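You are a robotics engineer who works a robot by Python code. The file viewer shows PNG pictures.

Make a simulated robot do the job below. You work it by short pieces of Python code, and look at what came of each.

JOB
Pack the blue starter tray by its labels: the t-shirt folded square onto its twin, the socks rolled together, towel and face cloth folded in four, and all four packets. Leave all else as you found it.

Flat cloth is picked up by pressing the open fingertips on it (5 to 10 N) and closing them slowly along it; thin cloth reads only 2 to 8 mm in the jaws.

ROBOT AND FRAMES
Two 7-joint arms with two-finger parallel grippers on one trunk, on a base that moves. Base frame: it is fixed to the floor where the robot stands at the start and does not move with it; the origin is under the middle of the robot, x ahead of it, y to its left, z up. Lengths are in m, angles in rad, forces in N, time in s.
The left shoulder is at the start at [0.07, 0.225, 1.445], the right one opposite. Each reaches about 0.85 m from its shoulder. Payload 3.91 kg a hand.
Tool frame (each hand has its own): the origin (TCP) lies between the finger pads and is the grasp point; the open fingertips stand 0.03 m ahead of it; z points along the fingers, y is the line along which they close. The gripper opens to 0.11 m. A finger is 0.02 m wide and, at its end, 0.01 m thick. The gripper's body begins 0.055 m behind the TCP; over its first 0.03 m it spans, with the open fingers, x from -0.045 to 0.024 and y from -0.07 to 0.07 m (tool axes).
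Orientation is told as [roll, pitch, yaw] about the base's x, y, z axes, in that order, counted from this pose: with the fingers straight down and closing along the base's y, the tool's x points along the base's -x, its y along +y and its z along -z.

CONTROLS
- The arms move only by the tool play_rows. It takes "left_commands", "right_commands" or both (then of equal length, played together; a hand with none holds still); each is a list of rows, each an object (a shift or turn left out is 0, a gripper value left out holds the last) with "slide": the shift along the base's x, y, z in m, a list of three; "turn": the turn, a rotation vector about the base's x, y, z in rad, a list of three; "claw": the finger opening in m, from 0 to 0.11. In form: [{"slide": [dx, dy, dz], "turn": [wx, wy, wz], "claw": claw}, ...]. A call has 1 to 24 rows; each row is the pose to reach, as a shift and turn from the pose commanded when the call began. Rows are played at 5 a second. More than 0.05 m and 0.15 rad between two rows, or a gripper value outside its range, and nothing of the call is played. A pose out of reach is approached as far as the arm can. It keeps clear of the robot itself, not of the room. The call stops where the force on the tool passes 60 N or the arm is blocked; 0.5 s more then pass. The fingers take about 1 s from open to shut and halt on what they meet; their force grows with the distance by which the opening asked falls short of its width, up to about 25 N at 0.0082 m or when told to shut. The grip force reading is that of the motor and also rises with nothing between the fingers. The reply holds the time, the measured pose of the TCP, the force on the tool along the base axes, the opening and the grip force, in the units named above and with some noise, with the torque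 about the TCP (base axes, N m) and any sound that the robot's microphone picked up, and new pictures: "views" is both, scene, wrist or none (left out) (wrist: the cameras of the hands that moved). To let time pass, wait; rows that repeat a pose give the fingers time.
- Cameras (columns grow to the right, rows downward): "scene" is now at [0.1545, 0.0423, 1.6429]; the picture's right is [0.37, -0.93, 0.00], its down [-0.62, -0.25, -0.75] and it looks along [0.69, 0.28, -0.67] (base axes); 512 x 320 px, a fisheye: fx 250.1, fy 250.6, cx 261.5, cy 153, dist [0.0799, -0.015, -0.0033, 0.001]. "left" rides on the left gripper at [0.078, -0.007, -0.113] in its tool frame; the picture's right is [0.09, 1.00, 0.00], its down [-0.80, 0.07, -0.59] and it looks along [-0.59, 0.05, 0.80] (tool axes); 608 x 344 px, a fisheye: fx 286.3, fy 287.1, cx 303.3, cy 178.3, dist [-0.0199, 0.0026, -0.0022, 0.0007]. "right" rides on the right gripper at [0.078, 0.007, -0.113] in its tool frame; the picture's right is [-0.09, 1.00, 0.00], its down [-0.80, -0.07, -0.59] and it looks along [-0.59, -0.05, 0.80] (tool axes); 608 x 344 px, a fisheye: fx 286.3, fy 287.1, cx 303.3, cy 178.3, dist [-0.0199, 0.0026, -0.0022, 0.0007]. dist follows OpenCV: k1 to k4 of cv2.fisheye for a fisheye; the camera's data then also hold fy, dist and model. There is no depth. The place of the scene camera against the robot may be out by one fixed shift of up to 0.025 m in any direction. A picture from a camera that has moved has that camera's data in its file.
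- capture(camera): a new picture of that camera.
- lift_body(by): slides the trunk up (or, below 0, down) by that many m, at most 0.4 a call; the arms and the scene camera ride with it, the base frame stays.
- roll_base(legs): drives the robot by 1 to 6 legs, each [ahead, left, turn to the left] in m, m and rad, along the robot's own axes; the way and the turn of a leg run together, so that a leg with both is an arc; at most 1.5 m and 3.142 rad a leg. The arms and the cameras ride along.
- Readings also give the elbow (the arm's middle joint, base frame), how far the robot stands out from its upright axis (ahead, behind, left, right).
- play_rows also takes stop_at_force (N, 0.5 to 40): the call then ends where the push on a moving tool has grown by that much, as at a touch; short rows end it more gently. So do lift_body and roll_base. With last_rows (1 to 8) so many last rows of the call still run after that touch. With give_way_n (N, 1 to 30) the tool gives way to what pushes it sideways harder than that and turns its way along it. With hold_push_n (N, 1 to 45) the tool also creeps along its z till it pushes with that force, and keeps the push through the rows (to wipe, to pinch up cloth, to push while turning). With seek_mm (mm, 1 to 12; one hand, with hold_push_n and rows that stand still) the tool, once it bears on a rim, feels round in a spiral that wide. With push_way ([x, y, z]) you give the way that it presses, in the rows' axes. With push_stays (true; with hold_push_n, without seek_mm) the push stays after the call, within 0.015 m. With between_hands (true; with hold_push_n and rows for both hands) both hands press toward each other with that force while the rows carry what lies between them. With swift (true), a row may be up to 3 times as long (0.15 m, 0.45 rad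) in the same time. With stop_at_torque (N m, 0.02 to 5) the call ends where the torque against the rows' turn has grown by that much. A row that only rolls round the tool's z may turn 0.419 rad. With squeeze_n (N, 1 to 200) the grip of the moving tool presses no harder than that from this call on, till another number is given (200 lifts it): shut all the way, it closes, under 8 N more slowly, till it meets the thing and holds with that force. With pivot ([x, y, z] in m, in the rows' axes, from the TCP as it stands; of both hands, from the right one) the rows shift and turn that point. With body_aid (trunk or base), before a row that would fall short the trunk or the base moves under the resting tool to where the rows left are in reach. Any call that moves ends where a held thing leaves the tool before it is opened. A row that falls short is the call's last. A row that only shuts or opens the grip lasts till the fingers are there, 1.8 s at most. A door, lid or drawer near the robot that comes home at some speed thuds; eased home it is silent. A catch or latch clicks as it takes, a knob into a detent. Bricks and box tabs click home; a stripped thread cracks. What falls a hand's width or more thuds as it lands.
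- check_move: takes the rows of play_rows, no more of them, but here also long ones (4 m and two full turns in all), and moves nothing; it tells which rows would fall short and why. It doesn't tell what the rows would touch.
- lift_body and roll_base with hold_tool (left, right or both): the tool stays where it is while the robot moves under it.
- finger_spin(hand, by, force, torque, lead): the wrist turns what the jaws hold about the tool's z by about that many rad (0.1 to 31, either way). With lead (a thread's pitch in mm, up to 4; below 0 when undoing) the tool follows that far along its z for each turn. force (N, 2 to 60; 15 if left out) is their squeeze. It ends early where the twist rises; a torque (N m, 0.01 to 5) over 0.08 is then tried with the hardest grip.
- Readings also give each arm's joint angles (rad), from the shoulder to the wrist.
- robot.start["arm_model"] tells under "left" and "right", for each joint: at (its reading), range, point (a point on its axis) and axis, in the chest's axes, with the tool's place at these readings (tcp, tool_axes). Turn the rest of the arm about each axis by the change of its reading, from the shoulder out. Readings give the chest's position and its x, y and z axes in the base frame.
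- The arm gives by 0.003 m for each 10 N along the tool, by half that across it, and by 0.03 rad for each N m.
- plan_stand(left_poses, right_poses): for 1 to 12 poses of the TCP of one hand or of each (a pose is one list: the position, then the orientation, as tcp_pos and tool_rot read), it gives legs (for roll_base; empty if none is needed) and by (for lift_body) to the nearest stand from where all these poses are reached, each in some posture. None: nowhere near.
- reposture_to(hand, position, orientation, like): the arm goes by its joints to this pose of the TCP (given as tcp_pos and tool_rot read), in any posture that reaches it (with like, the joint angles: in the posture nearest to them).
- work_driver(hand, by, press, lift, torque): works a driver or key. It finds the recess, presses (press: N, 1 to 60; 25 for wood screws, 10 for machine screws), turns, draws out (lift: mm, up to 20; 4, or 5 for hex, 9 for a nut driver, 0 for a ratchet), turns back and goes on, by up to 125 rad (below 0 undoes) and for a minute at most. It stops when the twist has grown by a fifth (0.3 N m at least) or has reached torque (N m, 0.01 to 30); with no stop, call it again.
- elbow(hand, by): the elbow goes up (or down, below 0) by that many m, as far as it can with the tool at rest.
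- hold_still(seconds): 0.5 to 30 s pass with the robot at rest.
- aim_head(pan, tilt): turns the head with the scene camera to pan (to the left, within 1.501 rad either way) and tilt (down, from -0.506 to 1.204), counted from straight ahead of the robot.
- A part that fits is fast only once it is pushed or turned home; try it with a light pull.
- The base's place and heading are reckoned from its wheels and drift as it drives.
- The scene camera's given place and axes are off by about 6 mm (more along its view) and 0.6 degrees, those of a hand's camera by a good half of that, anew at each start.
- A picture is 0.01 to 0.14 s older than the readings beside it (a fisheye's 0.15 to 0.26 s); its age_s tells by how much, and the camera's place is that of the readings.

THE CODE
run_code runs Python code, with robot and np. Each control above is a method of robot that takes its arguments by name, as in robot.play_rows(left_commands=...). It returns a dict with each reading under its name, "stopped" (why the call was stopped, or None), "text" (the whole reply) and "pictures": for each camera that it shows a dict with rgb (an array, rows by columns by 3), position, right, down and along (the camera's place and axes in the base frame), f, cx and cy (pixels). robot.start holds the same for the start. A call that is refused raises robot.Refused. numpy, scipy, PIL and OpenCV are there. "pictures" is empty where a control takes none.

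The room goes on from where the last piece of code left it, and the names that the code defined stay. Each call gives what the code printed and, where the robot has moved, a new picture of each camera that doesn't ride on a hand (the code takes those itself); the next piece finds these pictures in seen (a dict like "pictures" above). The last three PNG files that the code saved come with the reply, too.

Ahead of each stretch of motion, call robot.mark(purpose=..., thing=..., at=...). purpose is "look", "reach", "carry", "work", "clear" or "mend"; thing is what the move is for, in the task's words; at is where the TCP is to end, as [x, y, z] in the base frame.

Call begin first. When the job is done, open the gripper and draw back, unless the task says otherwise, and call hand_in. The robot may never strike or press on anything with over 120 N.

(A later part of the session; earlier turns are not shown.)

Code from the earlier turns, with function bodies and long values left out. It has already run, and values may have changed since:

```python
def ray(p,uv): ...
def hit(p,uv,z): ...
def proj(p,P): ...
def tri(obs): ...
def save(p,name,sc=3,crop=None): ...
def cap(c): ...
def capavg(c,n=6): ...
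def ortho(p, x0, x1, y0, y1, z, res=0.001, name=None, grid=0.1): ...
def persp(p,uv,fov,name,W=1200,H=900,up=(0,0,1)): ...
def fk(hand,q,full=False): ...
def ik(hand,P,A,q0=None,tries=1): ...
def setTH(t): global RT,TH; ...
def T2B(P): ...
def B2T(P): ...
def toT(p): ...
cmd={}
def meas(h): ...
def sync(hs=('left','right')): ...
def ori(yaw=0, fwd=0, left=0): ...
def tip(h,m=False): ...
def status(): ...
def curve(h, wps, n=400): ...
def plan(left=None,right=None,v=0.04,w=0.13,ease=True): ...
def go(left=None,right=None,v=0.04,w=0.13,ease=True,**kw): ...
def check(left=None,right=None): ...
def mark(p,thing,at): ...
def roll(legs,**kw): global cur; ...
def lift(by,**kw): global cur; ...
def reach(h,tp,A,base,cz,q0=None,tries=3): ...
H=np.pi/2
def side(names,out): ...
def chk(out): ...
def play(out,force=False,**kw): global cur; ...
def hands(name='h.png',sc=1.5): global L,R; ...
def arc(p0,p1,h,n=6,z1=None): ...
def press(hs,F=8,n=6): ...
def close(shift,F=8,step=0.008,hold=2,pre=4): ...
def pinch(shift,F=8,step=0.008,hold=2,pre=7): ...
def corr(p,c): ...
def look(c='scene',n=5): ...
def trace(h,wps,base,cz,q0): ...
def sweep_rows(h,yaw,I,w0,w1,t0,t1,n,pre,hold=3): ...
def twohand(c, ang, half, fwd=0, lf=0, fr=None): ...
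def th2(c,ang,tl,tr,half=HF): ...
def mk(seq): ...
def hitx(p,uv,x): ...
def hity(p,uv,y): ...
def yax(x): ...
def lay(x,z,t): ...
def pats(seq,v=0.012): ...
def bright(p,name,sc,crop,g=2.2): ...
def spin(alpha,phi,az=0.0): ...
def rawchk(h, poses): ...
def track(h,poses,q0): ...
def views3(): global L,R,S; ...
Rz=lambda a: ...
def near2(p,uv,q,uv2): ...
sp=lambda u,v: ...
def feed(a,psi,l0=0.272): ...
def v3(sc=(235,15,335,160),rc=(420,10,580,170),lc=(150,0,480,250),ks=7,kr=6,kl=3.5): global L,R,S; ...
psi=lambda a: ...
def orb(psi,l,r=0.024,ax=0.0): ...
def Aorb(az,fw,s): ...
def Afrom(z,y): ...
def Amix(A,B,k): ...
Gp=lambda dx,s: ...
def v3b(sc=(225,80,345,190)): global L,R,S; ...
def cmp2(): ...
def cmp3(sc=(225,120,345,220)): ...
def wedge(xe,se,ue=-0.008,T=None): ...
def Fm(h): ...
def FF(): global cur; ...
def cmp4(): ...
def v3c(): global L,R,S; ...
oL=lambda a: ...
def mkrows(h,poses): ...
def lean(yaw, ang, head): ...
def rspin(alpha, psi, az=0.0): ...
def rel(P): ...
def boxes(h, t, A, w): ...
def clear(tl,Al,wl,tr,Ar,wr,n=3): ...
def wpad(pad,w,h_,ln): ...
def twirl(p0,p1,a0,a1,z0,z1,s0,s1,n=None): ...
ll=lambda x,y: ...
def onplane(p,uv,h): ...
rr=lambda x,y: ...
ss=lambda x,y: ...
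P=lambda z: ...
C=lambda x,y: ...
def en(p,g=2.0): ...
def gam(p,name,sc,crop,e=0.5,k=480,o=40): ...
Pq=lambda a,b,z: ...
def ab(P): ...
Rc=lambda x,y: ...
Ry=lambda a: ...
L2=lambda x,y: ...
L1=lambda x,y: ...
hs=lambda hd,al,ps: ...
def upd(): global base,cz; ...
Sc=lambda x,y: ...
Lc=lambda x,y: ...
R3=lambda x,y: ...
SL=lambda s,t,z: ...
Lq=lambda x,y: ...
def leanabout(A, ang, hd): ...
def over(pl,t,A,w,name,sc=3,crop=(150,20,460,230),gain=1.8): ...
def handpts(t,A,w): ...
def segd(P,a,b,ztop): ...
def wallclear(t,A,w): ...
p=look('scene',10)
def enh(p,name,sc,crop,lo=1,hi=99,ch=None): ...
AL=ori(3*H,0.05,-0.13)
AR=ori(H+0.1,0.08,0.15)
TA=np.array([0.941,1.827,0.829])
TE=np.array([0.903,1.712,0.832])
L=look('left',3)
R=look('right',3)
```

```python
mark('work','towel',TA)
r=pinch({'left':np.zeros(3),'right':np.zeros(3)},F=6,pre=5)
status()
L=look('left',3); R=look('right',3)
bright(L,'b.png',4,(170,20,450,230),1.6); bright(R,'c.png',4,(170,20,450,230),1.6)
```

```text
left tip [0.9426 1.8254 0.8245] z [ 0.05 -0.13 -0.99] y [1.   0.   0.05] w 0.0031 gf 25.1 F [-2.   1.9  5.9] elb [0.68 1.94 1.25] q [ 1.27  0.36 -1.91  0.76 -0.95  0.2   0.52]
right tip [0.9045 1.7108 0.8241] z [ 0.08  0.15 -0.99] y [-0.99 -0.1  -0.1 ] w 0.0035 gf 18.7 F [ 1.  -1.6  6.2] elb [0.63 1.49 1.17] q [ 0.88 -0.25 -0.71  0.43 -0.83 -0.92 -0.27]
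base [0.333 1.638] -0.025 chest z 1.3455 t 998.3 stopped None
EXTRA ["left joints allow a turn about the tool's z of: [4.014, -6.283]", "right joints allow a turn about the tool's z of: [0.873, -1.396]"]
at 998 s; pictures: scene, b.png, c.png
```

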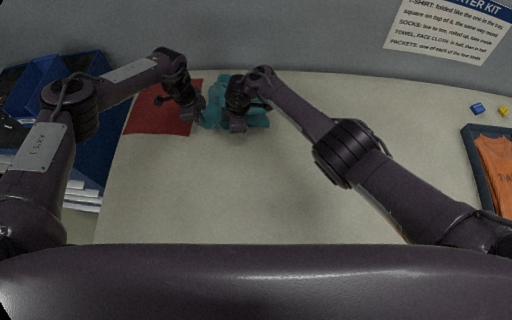

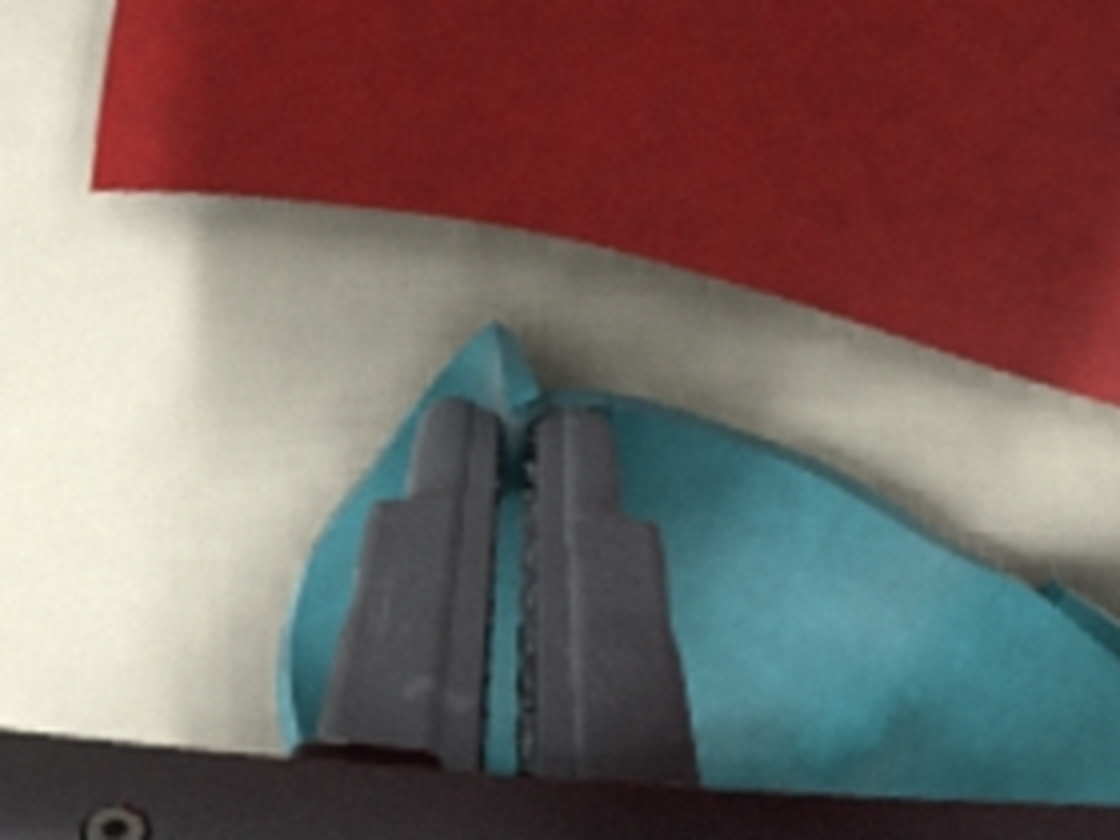

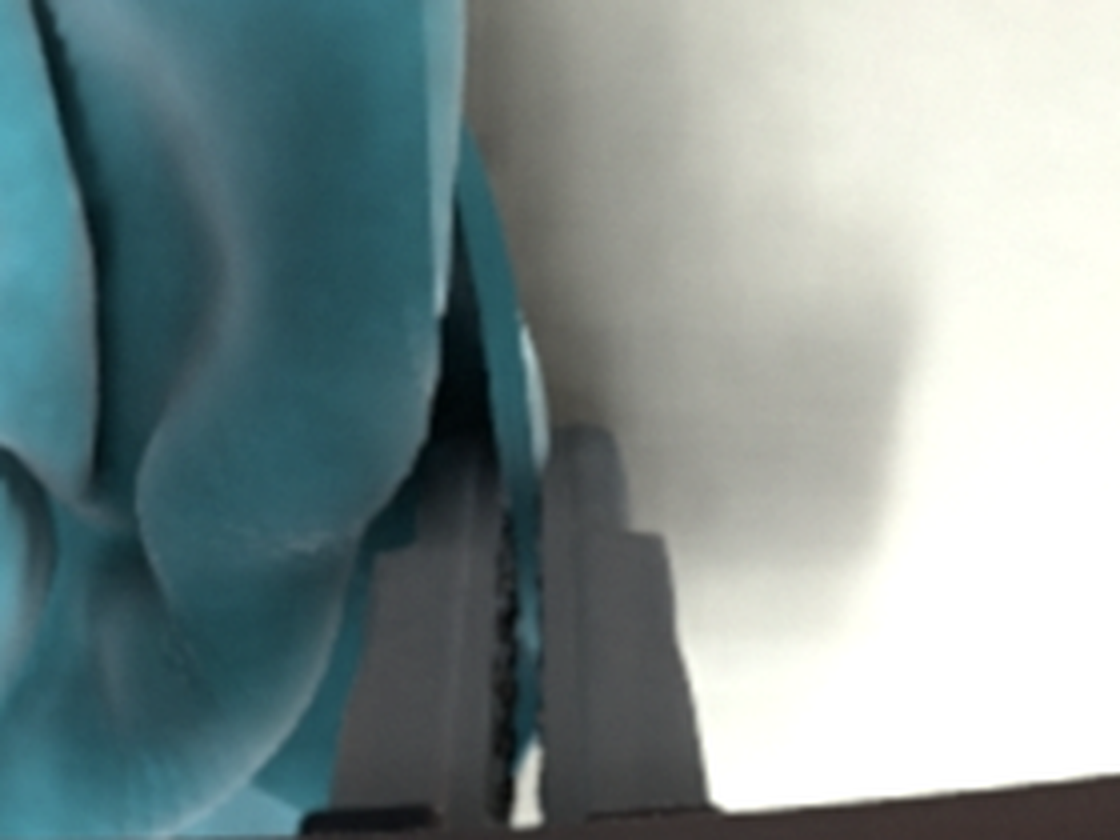

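```python
sync()
tl=tip('left'); tr=tip('right')
AL=ori(3*H,0.0,-0.13); AR=ori(H,0.0,0.15)
mark('work','towel',np.array([0.70,1.76,0.87]))
go(left=[(tl+[-0.02,0,0.02],None,None),(np.array([0.82,1.80,0.87]),AL,None),(np.array([0.72,1.76,0.875]),AL,None)],
   right=[(tr+[-0.025,-0.005,0.012],None,None),(np.array([0.785,1.67,0.855]),AR,None),(np.array([0.69,1.625,0.855]),AR,None)],v=0.025)
status()
p=look('scene',5); L=look('left',3); R=look('right',3)
bright(p,'a.png',6,(150,50,350,210),1.5); save(L,'b.png',2); save(R,'c.png',2)
```

```text
left tip [0.7185 1.7603 0.8731] z [ 0.   -0.13 -0.99] y [1. 0. 0.] w 0.0031 gf 24.7 F [-2.   2.  -0.3] elb [0.63 2.05 1.27] q [ 1.27  0.77 -1.84  1.88 -1.05 -0.29  1.06]
right tip [0.6877 1.6228 0.853 ] z [-0.    0.15 -0.99] y [-1.  0.  0.] w 0.0031 gf 17.8 F [-1.8 -0.1  1.2] elb [0.59 1.3  1.14] q [ 0.76  0.41 -1.29  1.68 -1.38 -0.66  1.02]
base [0.333 1.638] -0.025 chest z 1.3448 t 1001.5 stopped None
EXTRA ["left joints allow a turn about the tool's z of: [4.363, -2.094]", "right joints allow a turn about the tool's z of: [1.92, -4.712]"]
at 1002 s; pictures: scene, a.png, b.png, c.png
```

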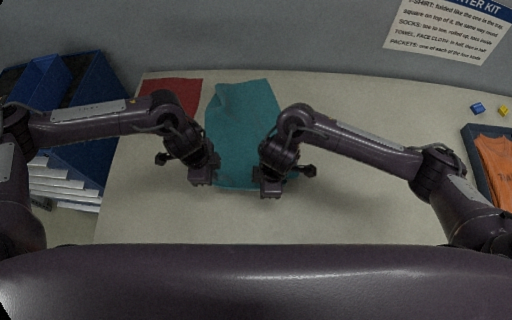

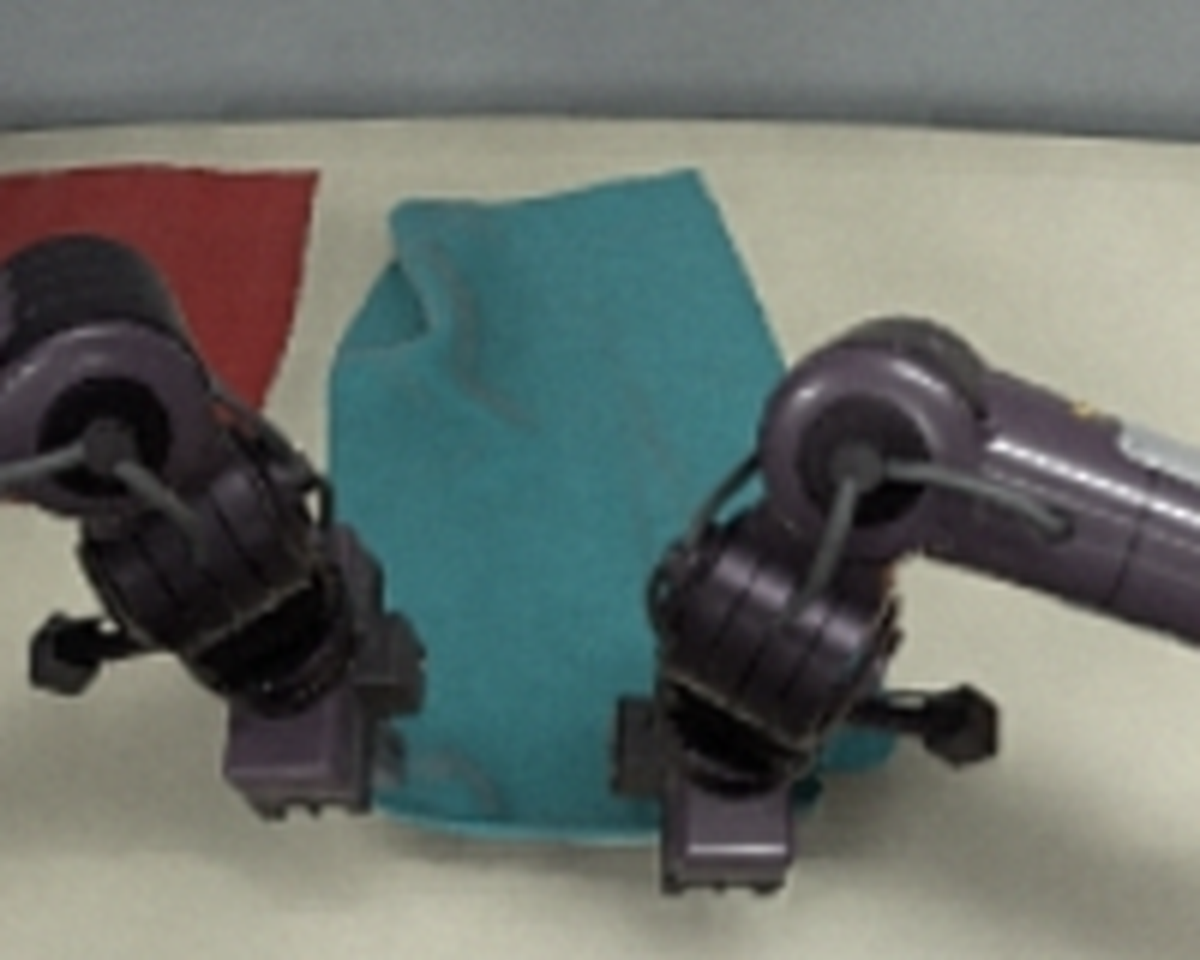

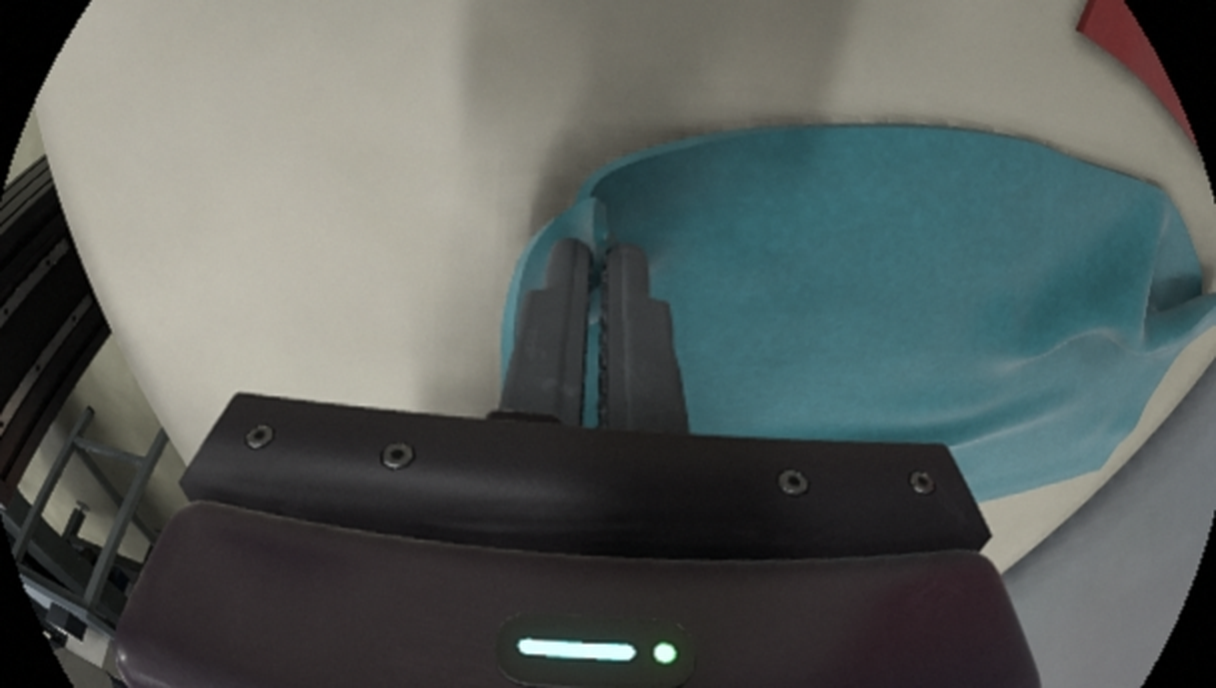

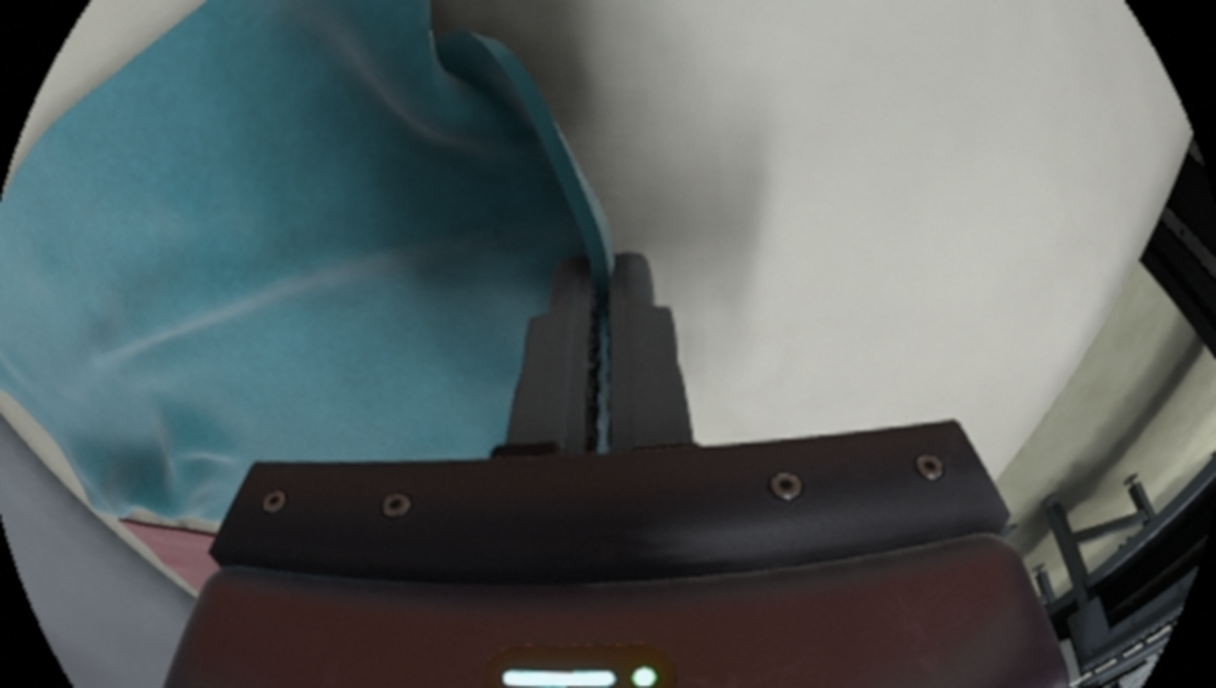

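```python
ortho(p,0.55,1.22,1.35,2.0,0.823,0.0008,'a.png',0.05)
ortho(R,0.6,1.22,1.35,1.9,0.823,0.0008,'b.png',0.05)
ortho(L,0.6,1.22,1.45,2.0,0.823,0.0008,'c.png',0.05)
```

```text
at 1002 s; pictures: a.png, b.png, c.png
```

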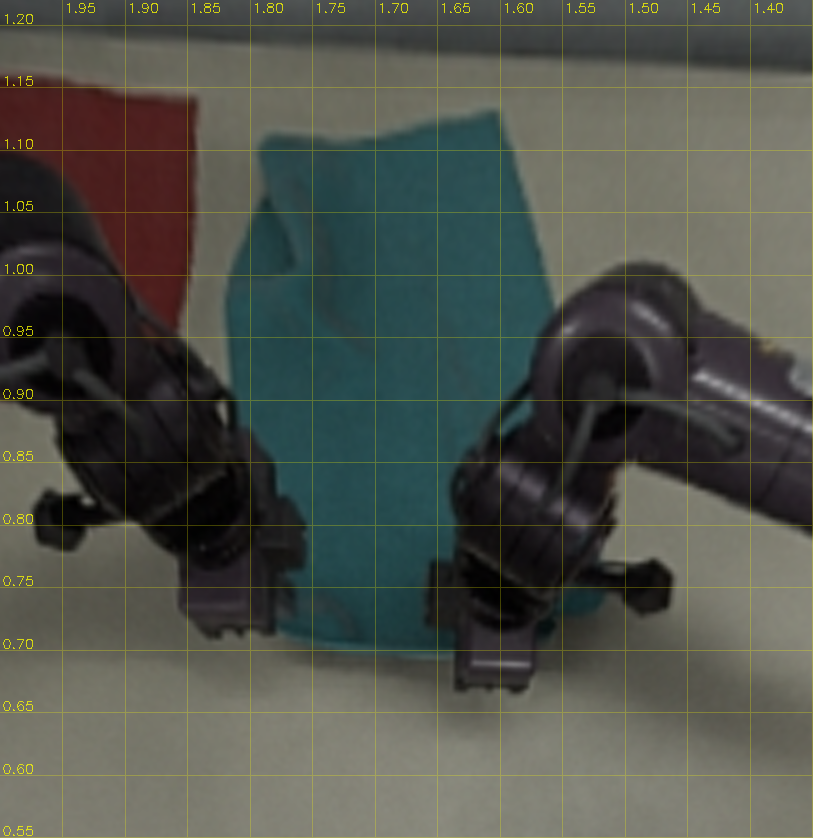

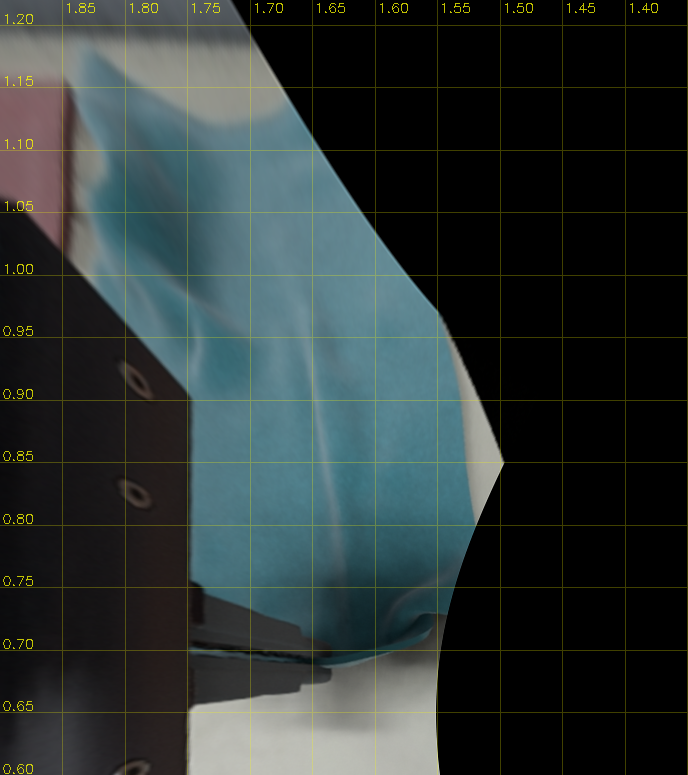

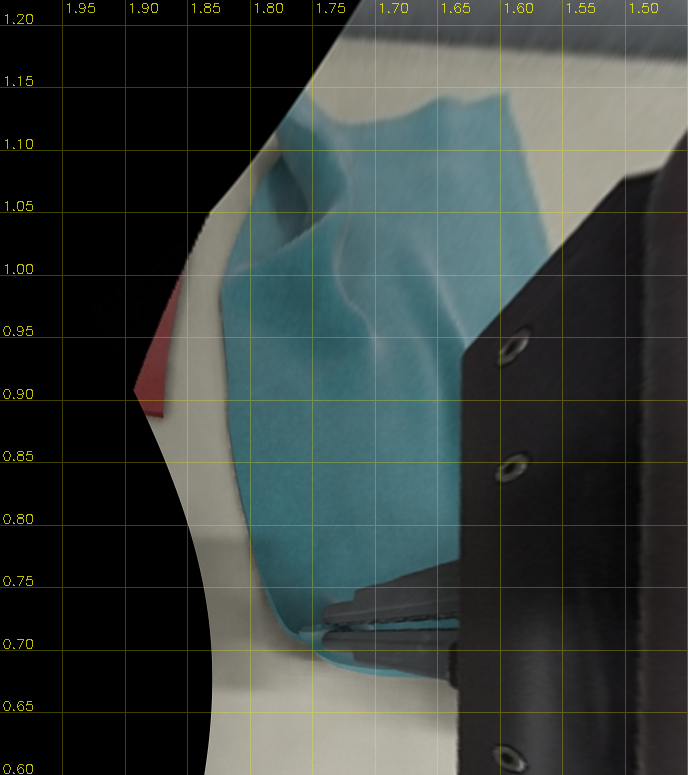

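```python
mark('work','towel',np.array([0.74,1.60,0.99]))
go(left=[(np.array([0.74,1.725,0.96]),AL,None)],right=[(np.array([0.725,1.585,0.99]),AR,None)],v=0.03)
status()
p=look('scene',5); L=look('left',3); R=look('right',3)
bright(p,'a.png',6,(170,50,370,210),1.5); save(L,'b.png',2); save(R,'c.png',2)
```

```text
left tip [0.7387 1.7247 0.9592] z [ 0.   -0.13 -0.99] y [1. 0. 0.] w 0.0031 gf 24.9 F [-1.  -0.4  0.7] elb [0.65 2.03 1.31] q [ 1.43  0.7  -1.72  1.95 -1.26 -0.16  1.25]
right tip [0.7221 1.5836 0.9884] z [-0.    0.15 -0.99] y [-1.  0.  0.] w 0.0031 gf 17.6 F [-1.1  2.7 -1.7] elb [0.65 1.26 1.3 ] q [ 1.4   0.56 -1.6   1.95 -1.36 -0.14  1.34]
base [0.333 1.638] -0.025 chest z 1.3453 t 1003.2 stopped None
EXTRA ["left joints allow a turn about the tool's z of: [4.538, -1.745]", "right joints allow a turn about the tool's z of: [1.571, -4.712]"]
at 1004 s; pictures: scene, a.png, b.png, c.png
```

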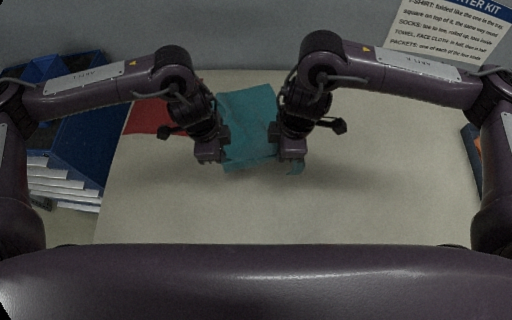

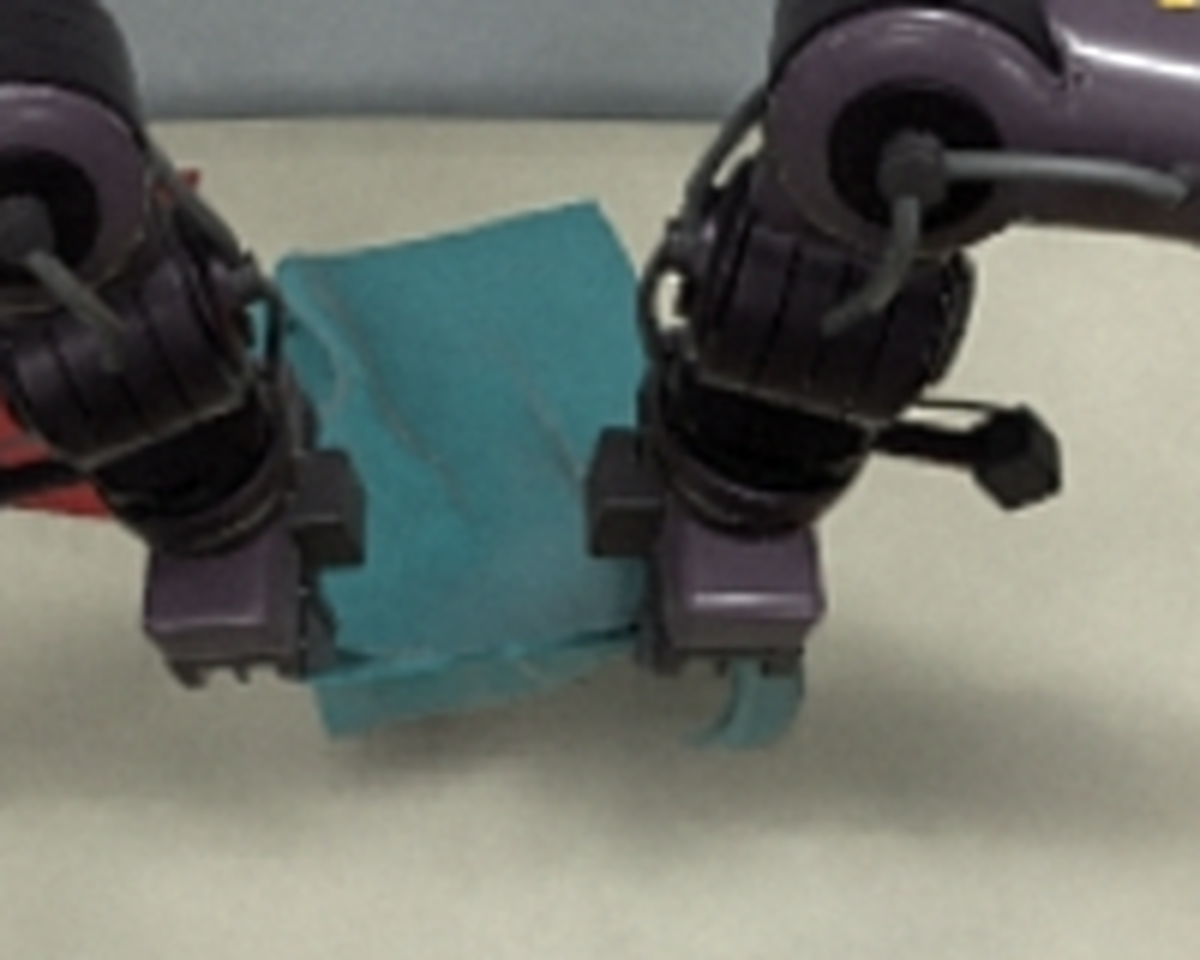

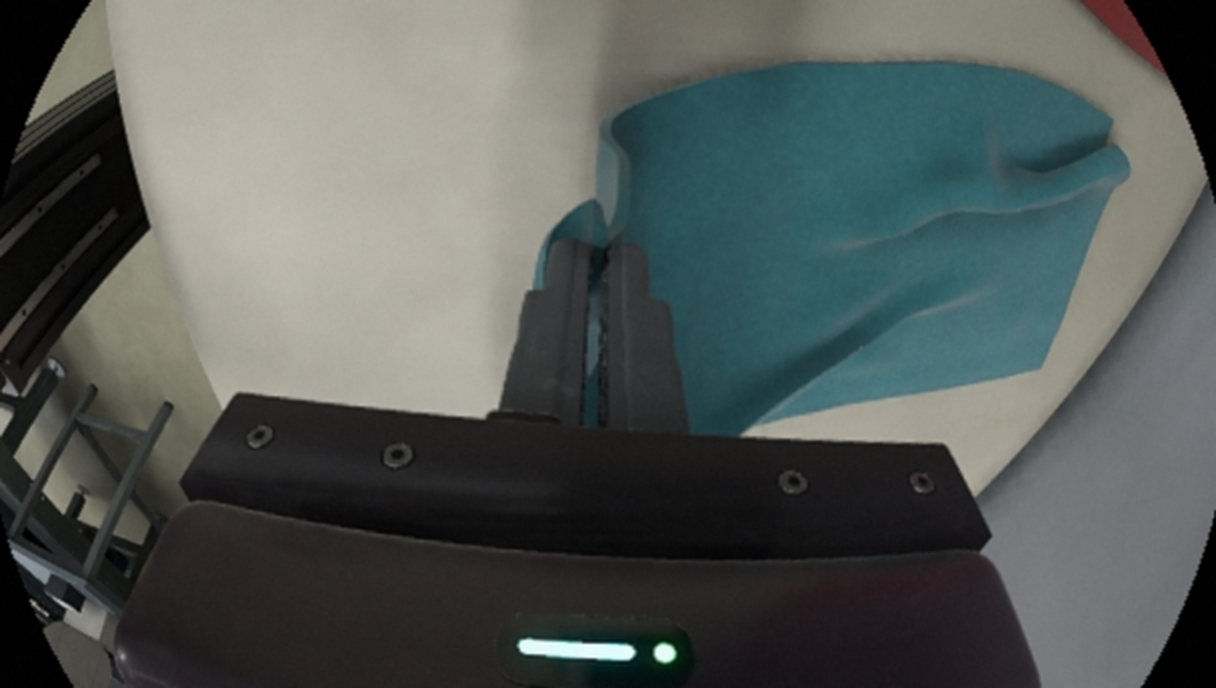

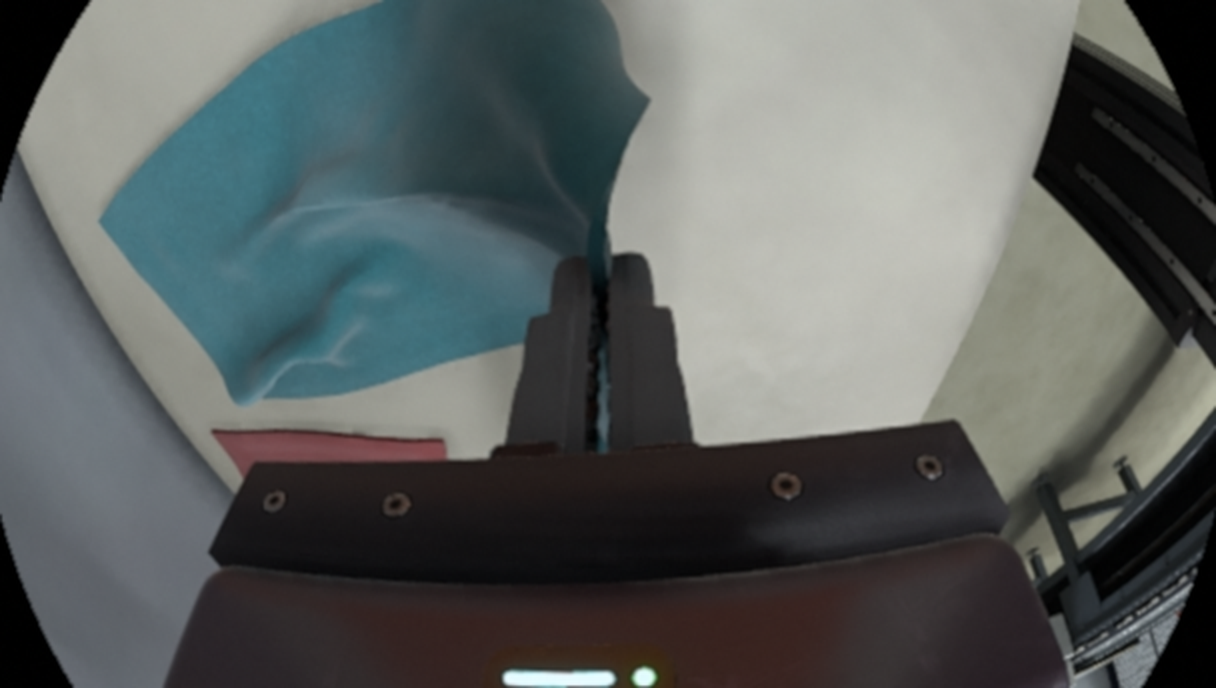

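```python
print(near2(R,(650/2,100/2),p,(170+685/6,50+740/6)))
print(hit(L,(1112/2,120/2),0.823),hit(L,(1042/2,367/2),0.823),hit(R,(100/2,220/2),0.823))
enh(p,'a.png',12,(265,130,325,185))
enh(R,'b.png',6,(160,0,350,150))
```

```text
(array([0.707, 1.566, 0.904]), np.float64(0.013))
[[1.0468 1.7985 0.823 ]] [[1.115  1.5889 0.823 ]] [[1.1117 1.5898 0.823 ]]
at 1004 s; pictures: a.png, b.png
```

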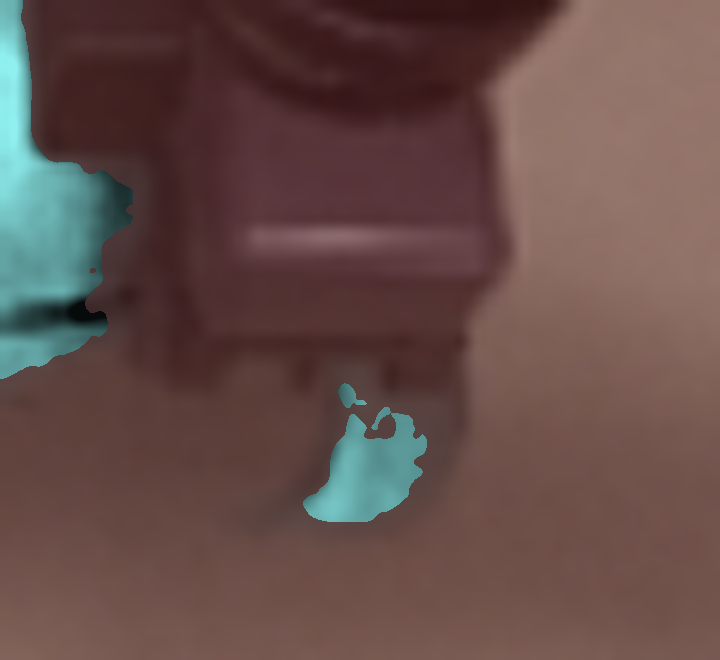

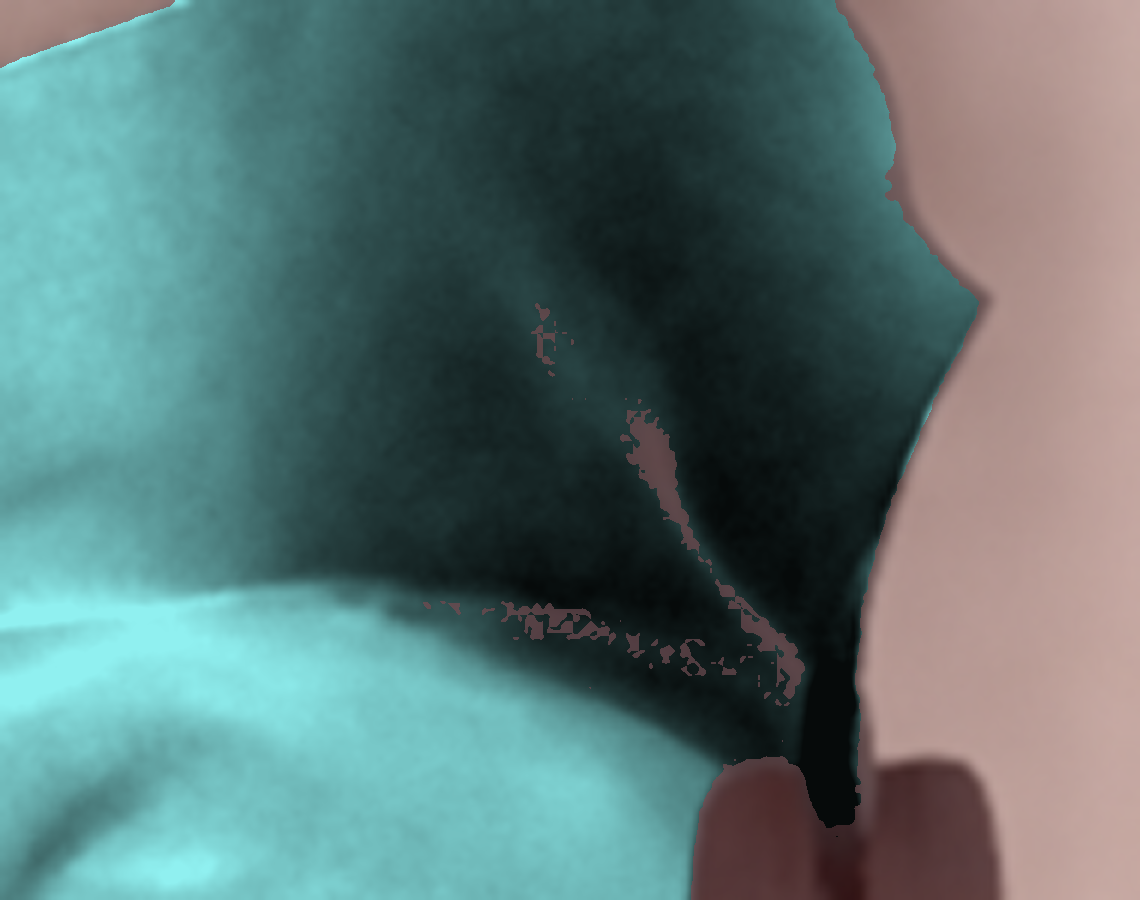

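```python
mark('work','towel',np.array([0.63,1.665,0.83]))
AR0=ori(H,0.0,0.05)
go(left=[(np.array([0.675,1.70,0.93]),AL,None),(np.array([0.655,1.755,0.90]),AL,None),(np.array([0.64,1.81,0.86]),AL,None)],
   right=[(np.array([0.66,1.555,0.925]),AR0,None),(np.array([0.64,1.61,0.885]),AR0,None),(np.array([0.625,1.665,0.835]),AR0,None)],v=0.025)
status()
p=look('scene',5); L=look('left',3); R=look('right',3)
ortho(p,0.5,1.2,1.35,2.0,0.823,0.0008,'a.png',0.05); save(L,'b.png',2); save(R,'c.png',2)
```

```text
left tip [0.6385 1.8107 0.8588] z [ 0.   -0.13 -0.99] y [1. 0. 0.] w 0.0031 gf 24.8 F [-1.4  0.4  0.2] elb [0.57 2.1  1.28] q [ 1.21  1.01 -1.94  2.11 -0.94 -0.44  0.97]
right tip [0.6223 1.6639 0.8331] z [-0.01  0.05 -1.  ] y [-1.    0.    0.01] w 0.0027 gf 17.8 F [-0.3  1.1  1.9] elb [0.67 1.38 1.22] q [ 1.18  0.14 -1.94  1.71 -1.14 -0.44  1.51]
base [0.333 1.638] -0.025 chest z 1.345 t 1006.6 stopped None
EXTRA ["left joints allow a turn about the tool's z of: [4.189, -2.094]", "right joints allow a turn about the tool's z of: [1.745, -4.887]"]
at 1007 s; pictures: scene, a.png, b.png, c.png
```

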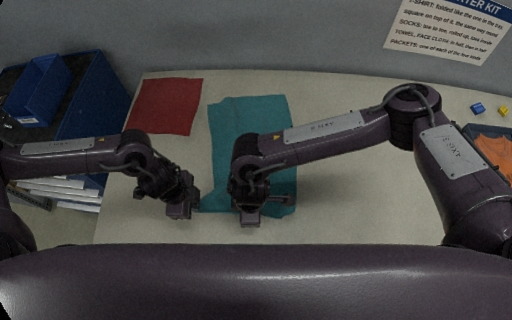

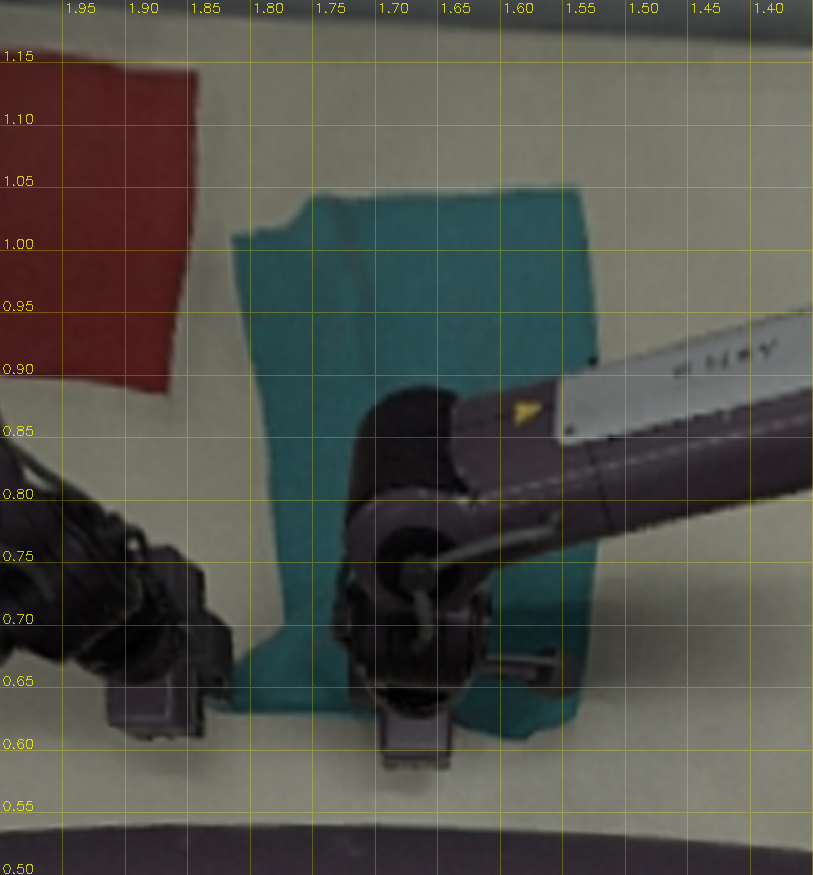

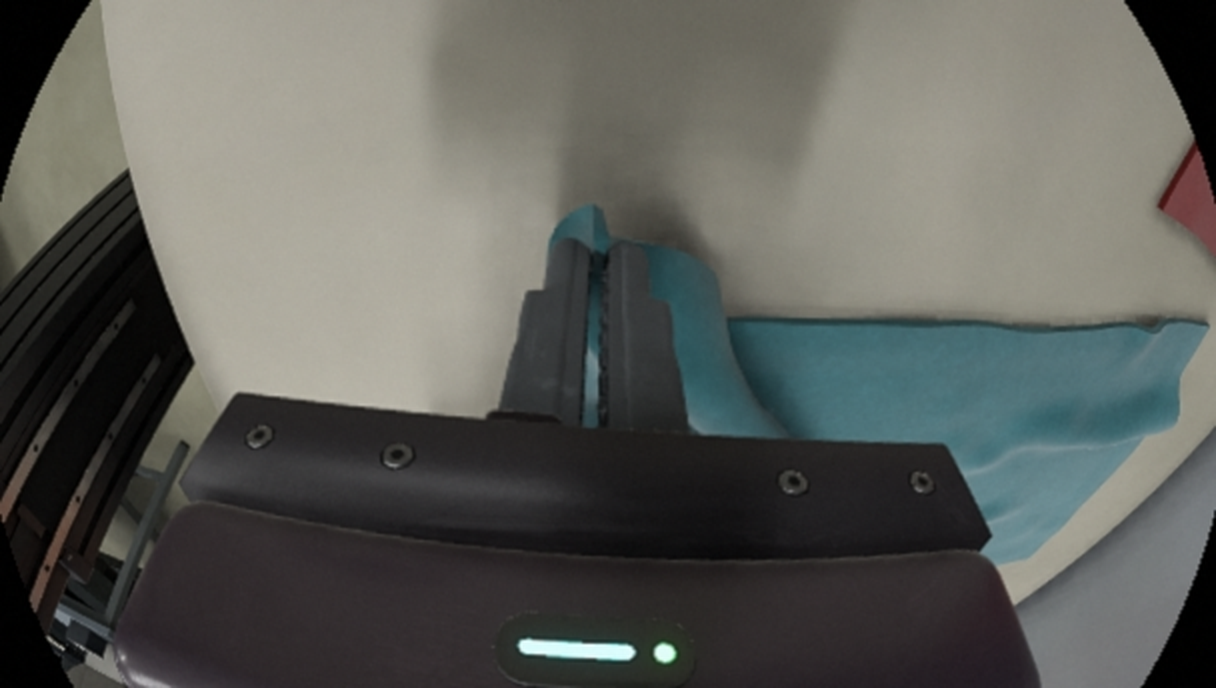

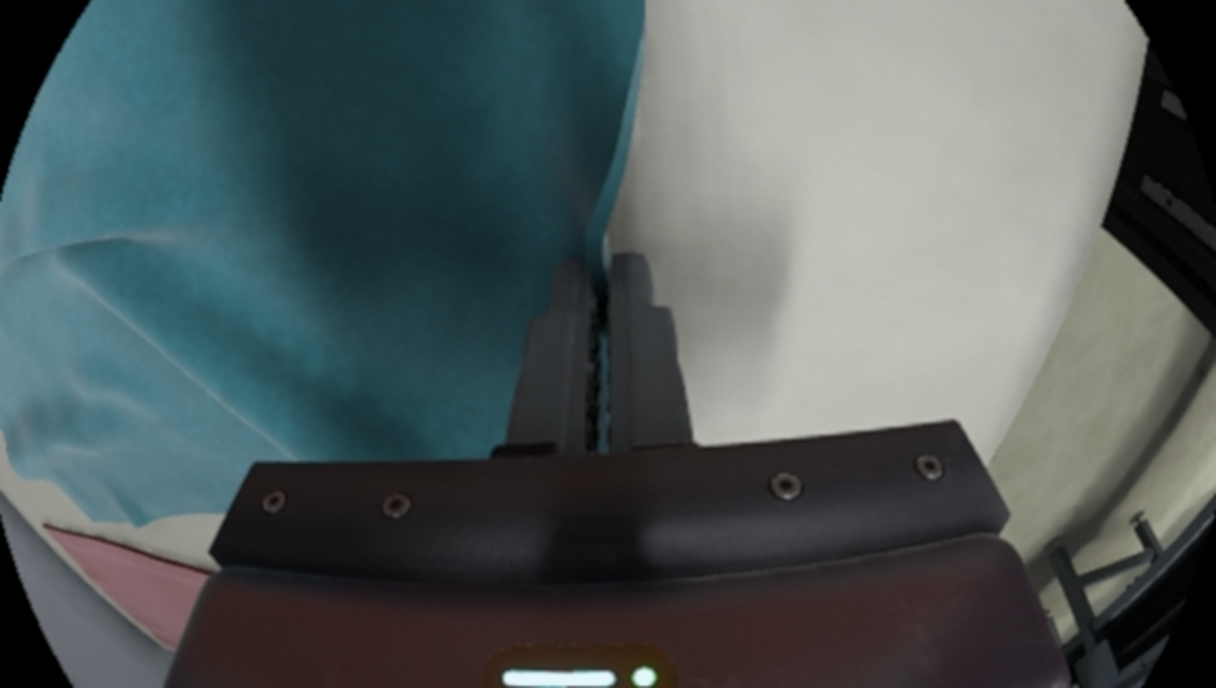

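```python
t=cmd['right'][0]+0.03*cmd['right'][1][:,2]
AR=ori(H,0.05,0.08)
mark('reach','towel',np.array([0.635,1.56,0.83]))
go(right=[(t+[0,0,0.002],None,0.025),(t+[0,-0.01,0.035],AR,0.04),(np.array([0.635,1.555,0.89]),AR,0.04)],v=0.025)
status()
p=look('scene',5); R=look('right',3)
ortho(p,0.5,1.2,1.35,2.0,0.823,0.0008,'a.png',0.05); bright(R,'c.png',3,None,1.4); ortho(R,0.55,0.8,1.48,1.75,0.823,0.0004,'b.png',0.02)
```

```text
left tip [0.6383 1.8108 0.8584] z [ 0.   -0.12 -0.99] y [1. 0. 0.] w 0.0031 gf 24.8 F [-1.1  1.7  0. ] elb [0.57 2.1  1.28] q [ 1.21  1.02 -1.94  2.11 -0.94 -0.44  0.98]
right tip [0.6336 1.5538 0.8866] z [ 0.04  0.08 -1.  ] y [-1.    0.   -0.04] w 0.0398 gf 0.0 F [-1.5 -0.1  1.1] elb [0.64 1.26 1.27] q [ 1.32  0.58 -1.95  2.1  -1.12 -0.47  1.41]
base [0.333 1.638] -0.025 chest z 1.3441 t 1009.8 stopped None
EXTRA ["right joints allow a turn about the tool's z of: [1.745, -4.712]"]
at 1010 s; pictures: scene, a.png, c.png, b.png
```

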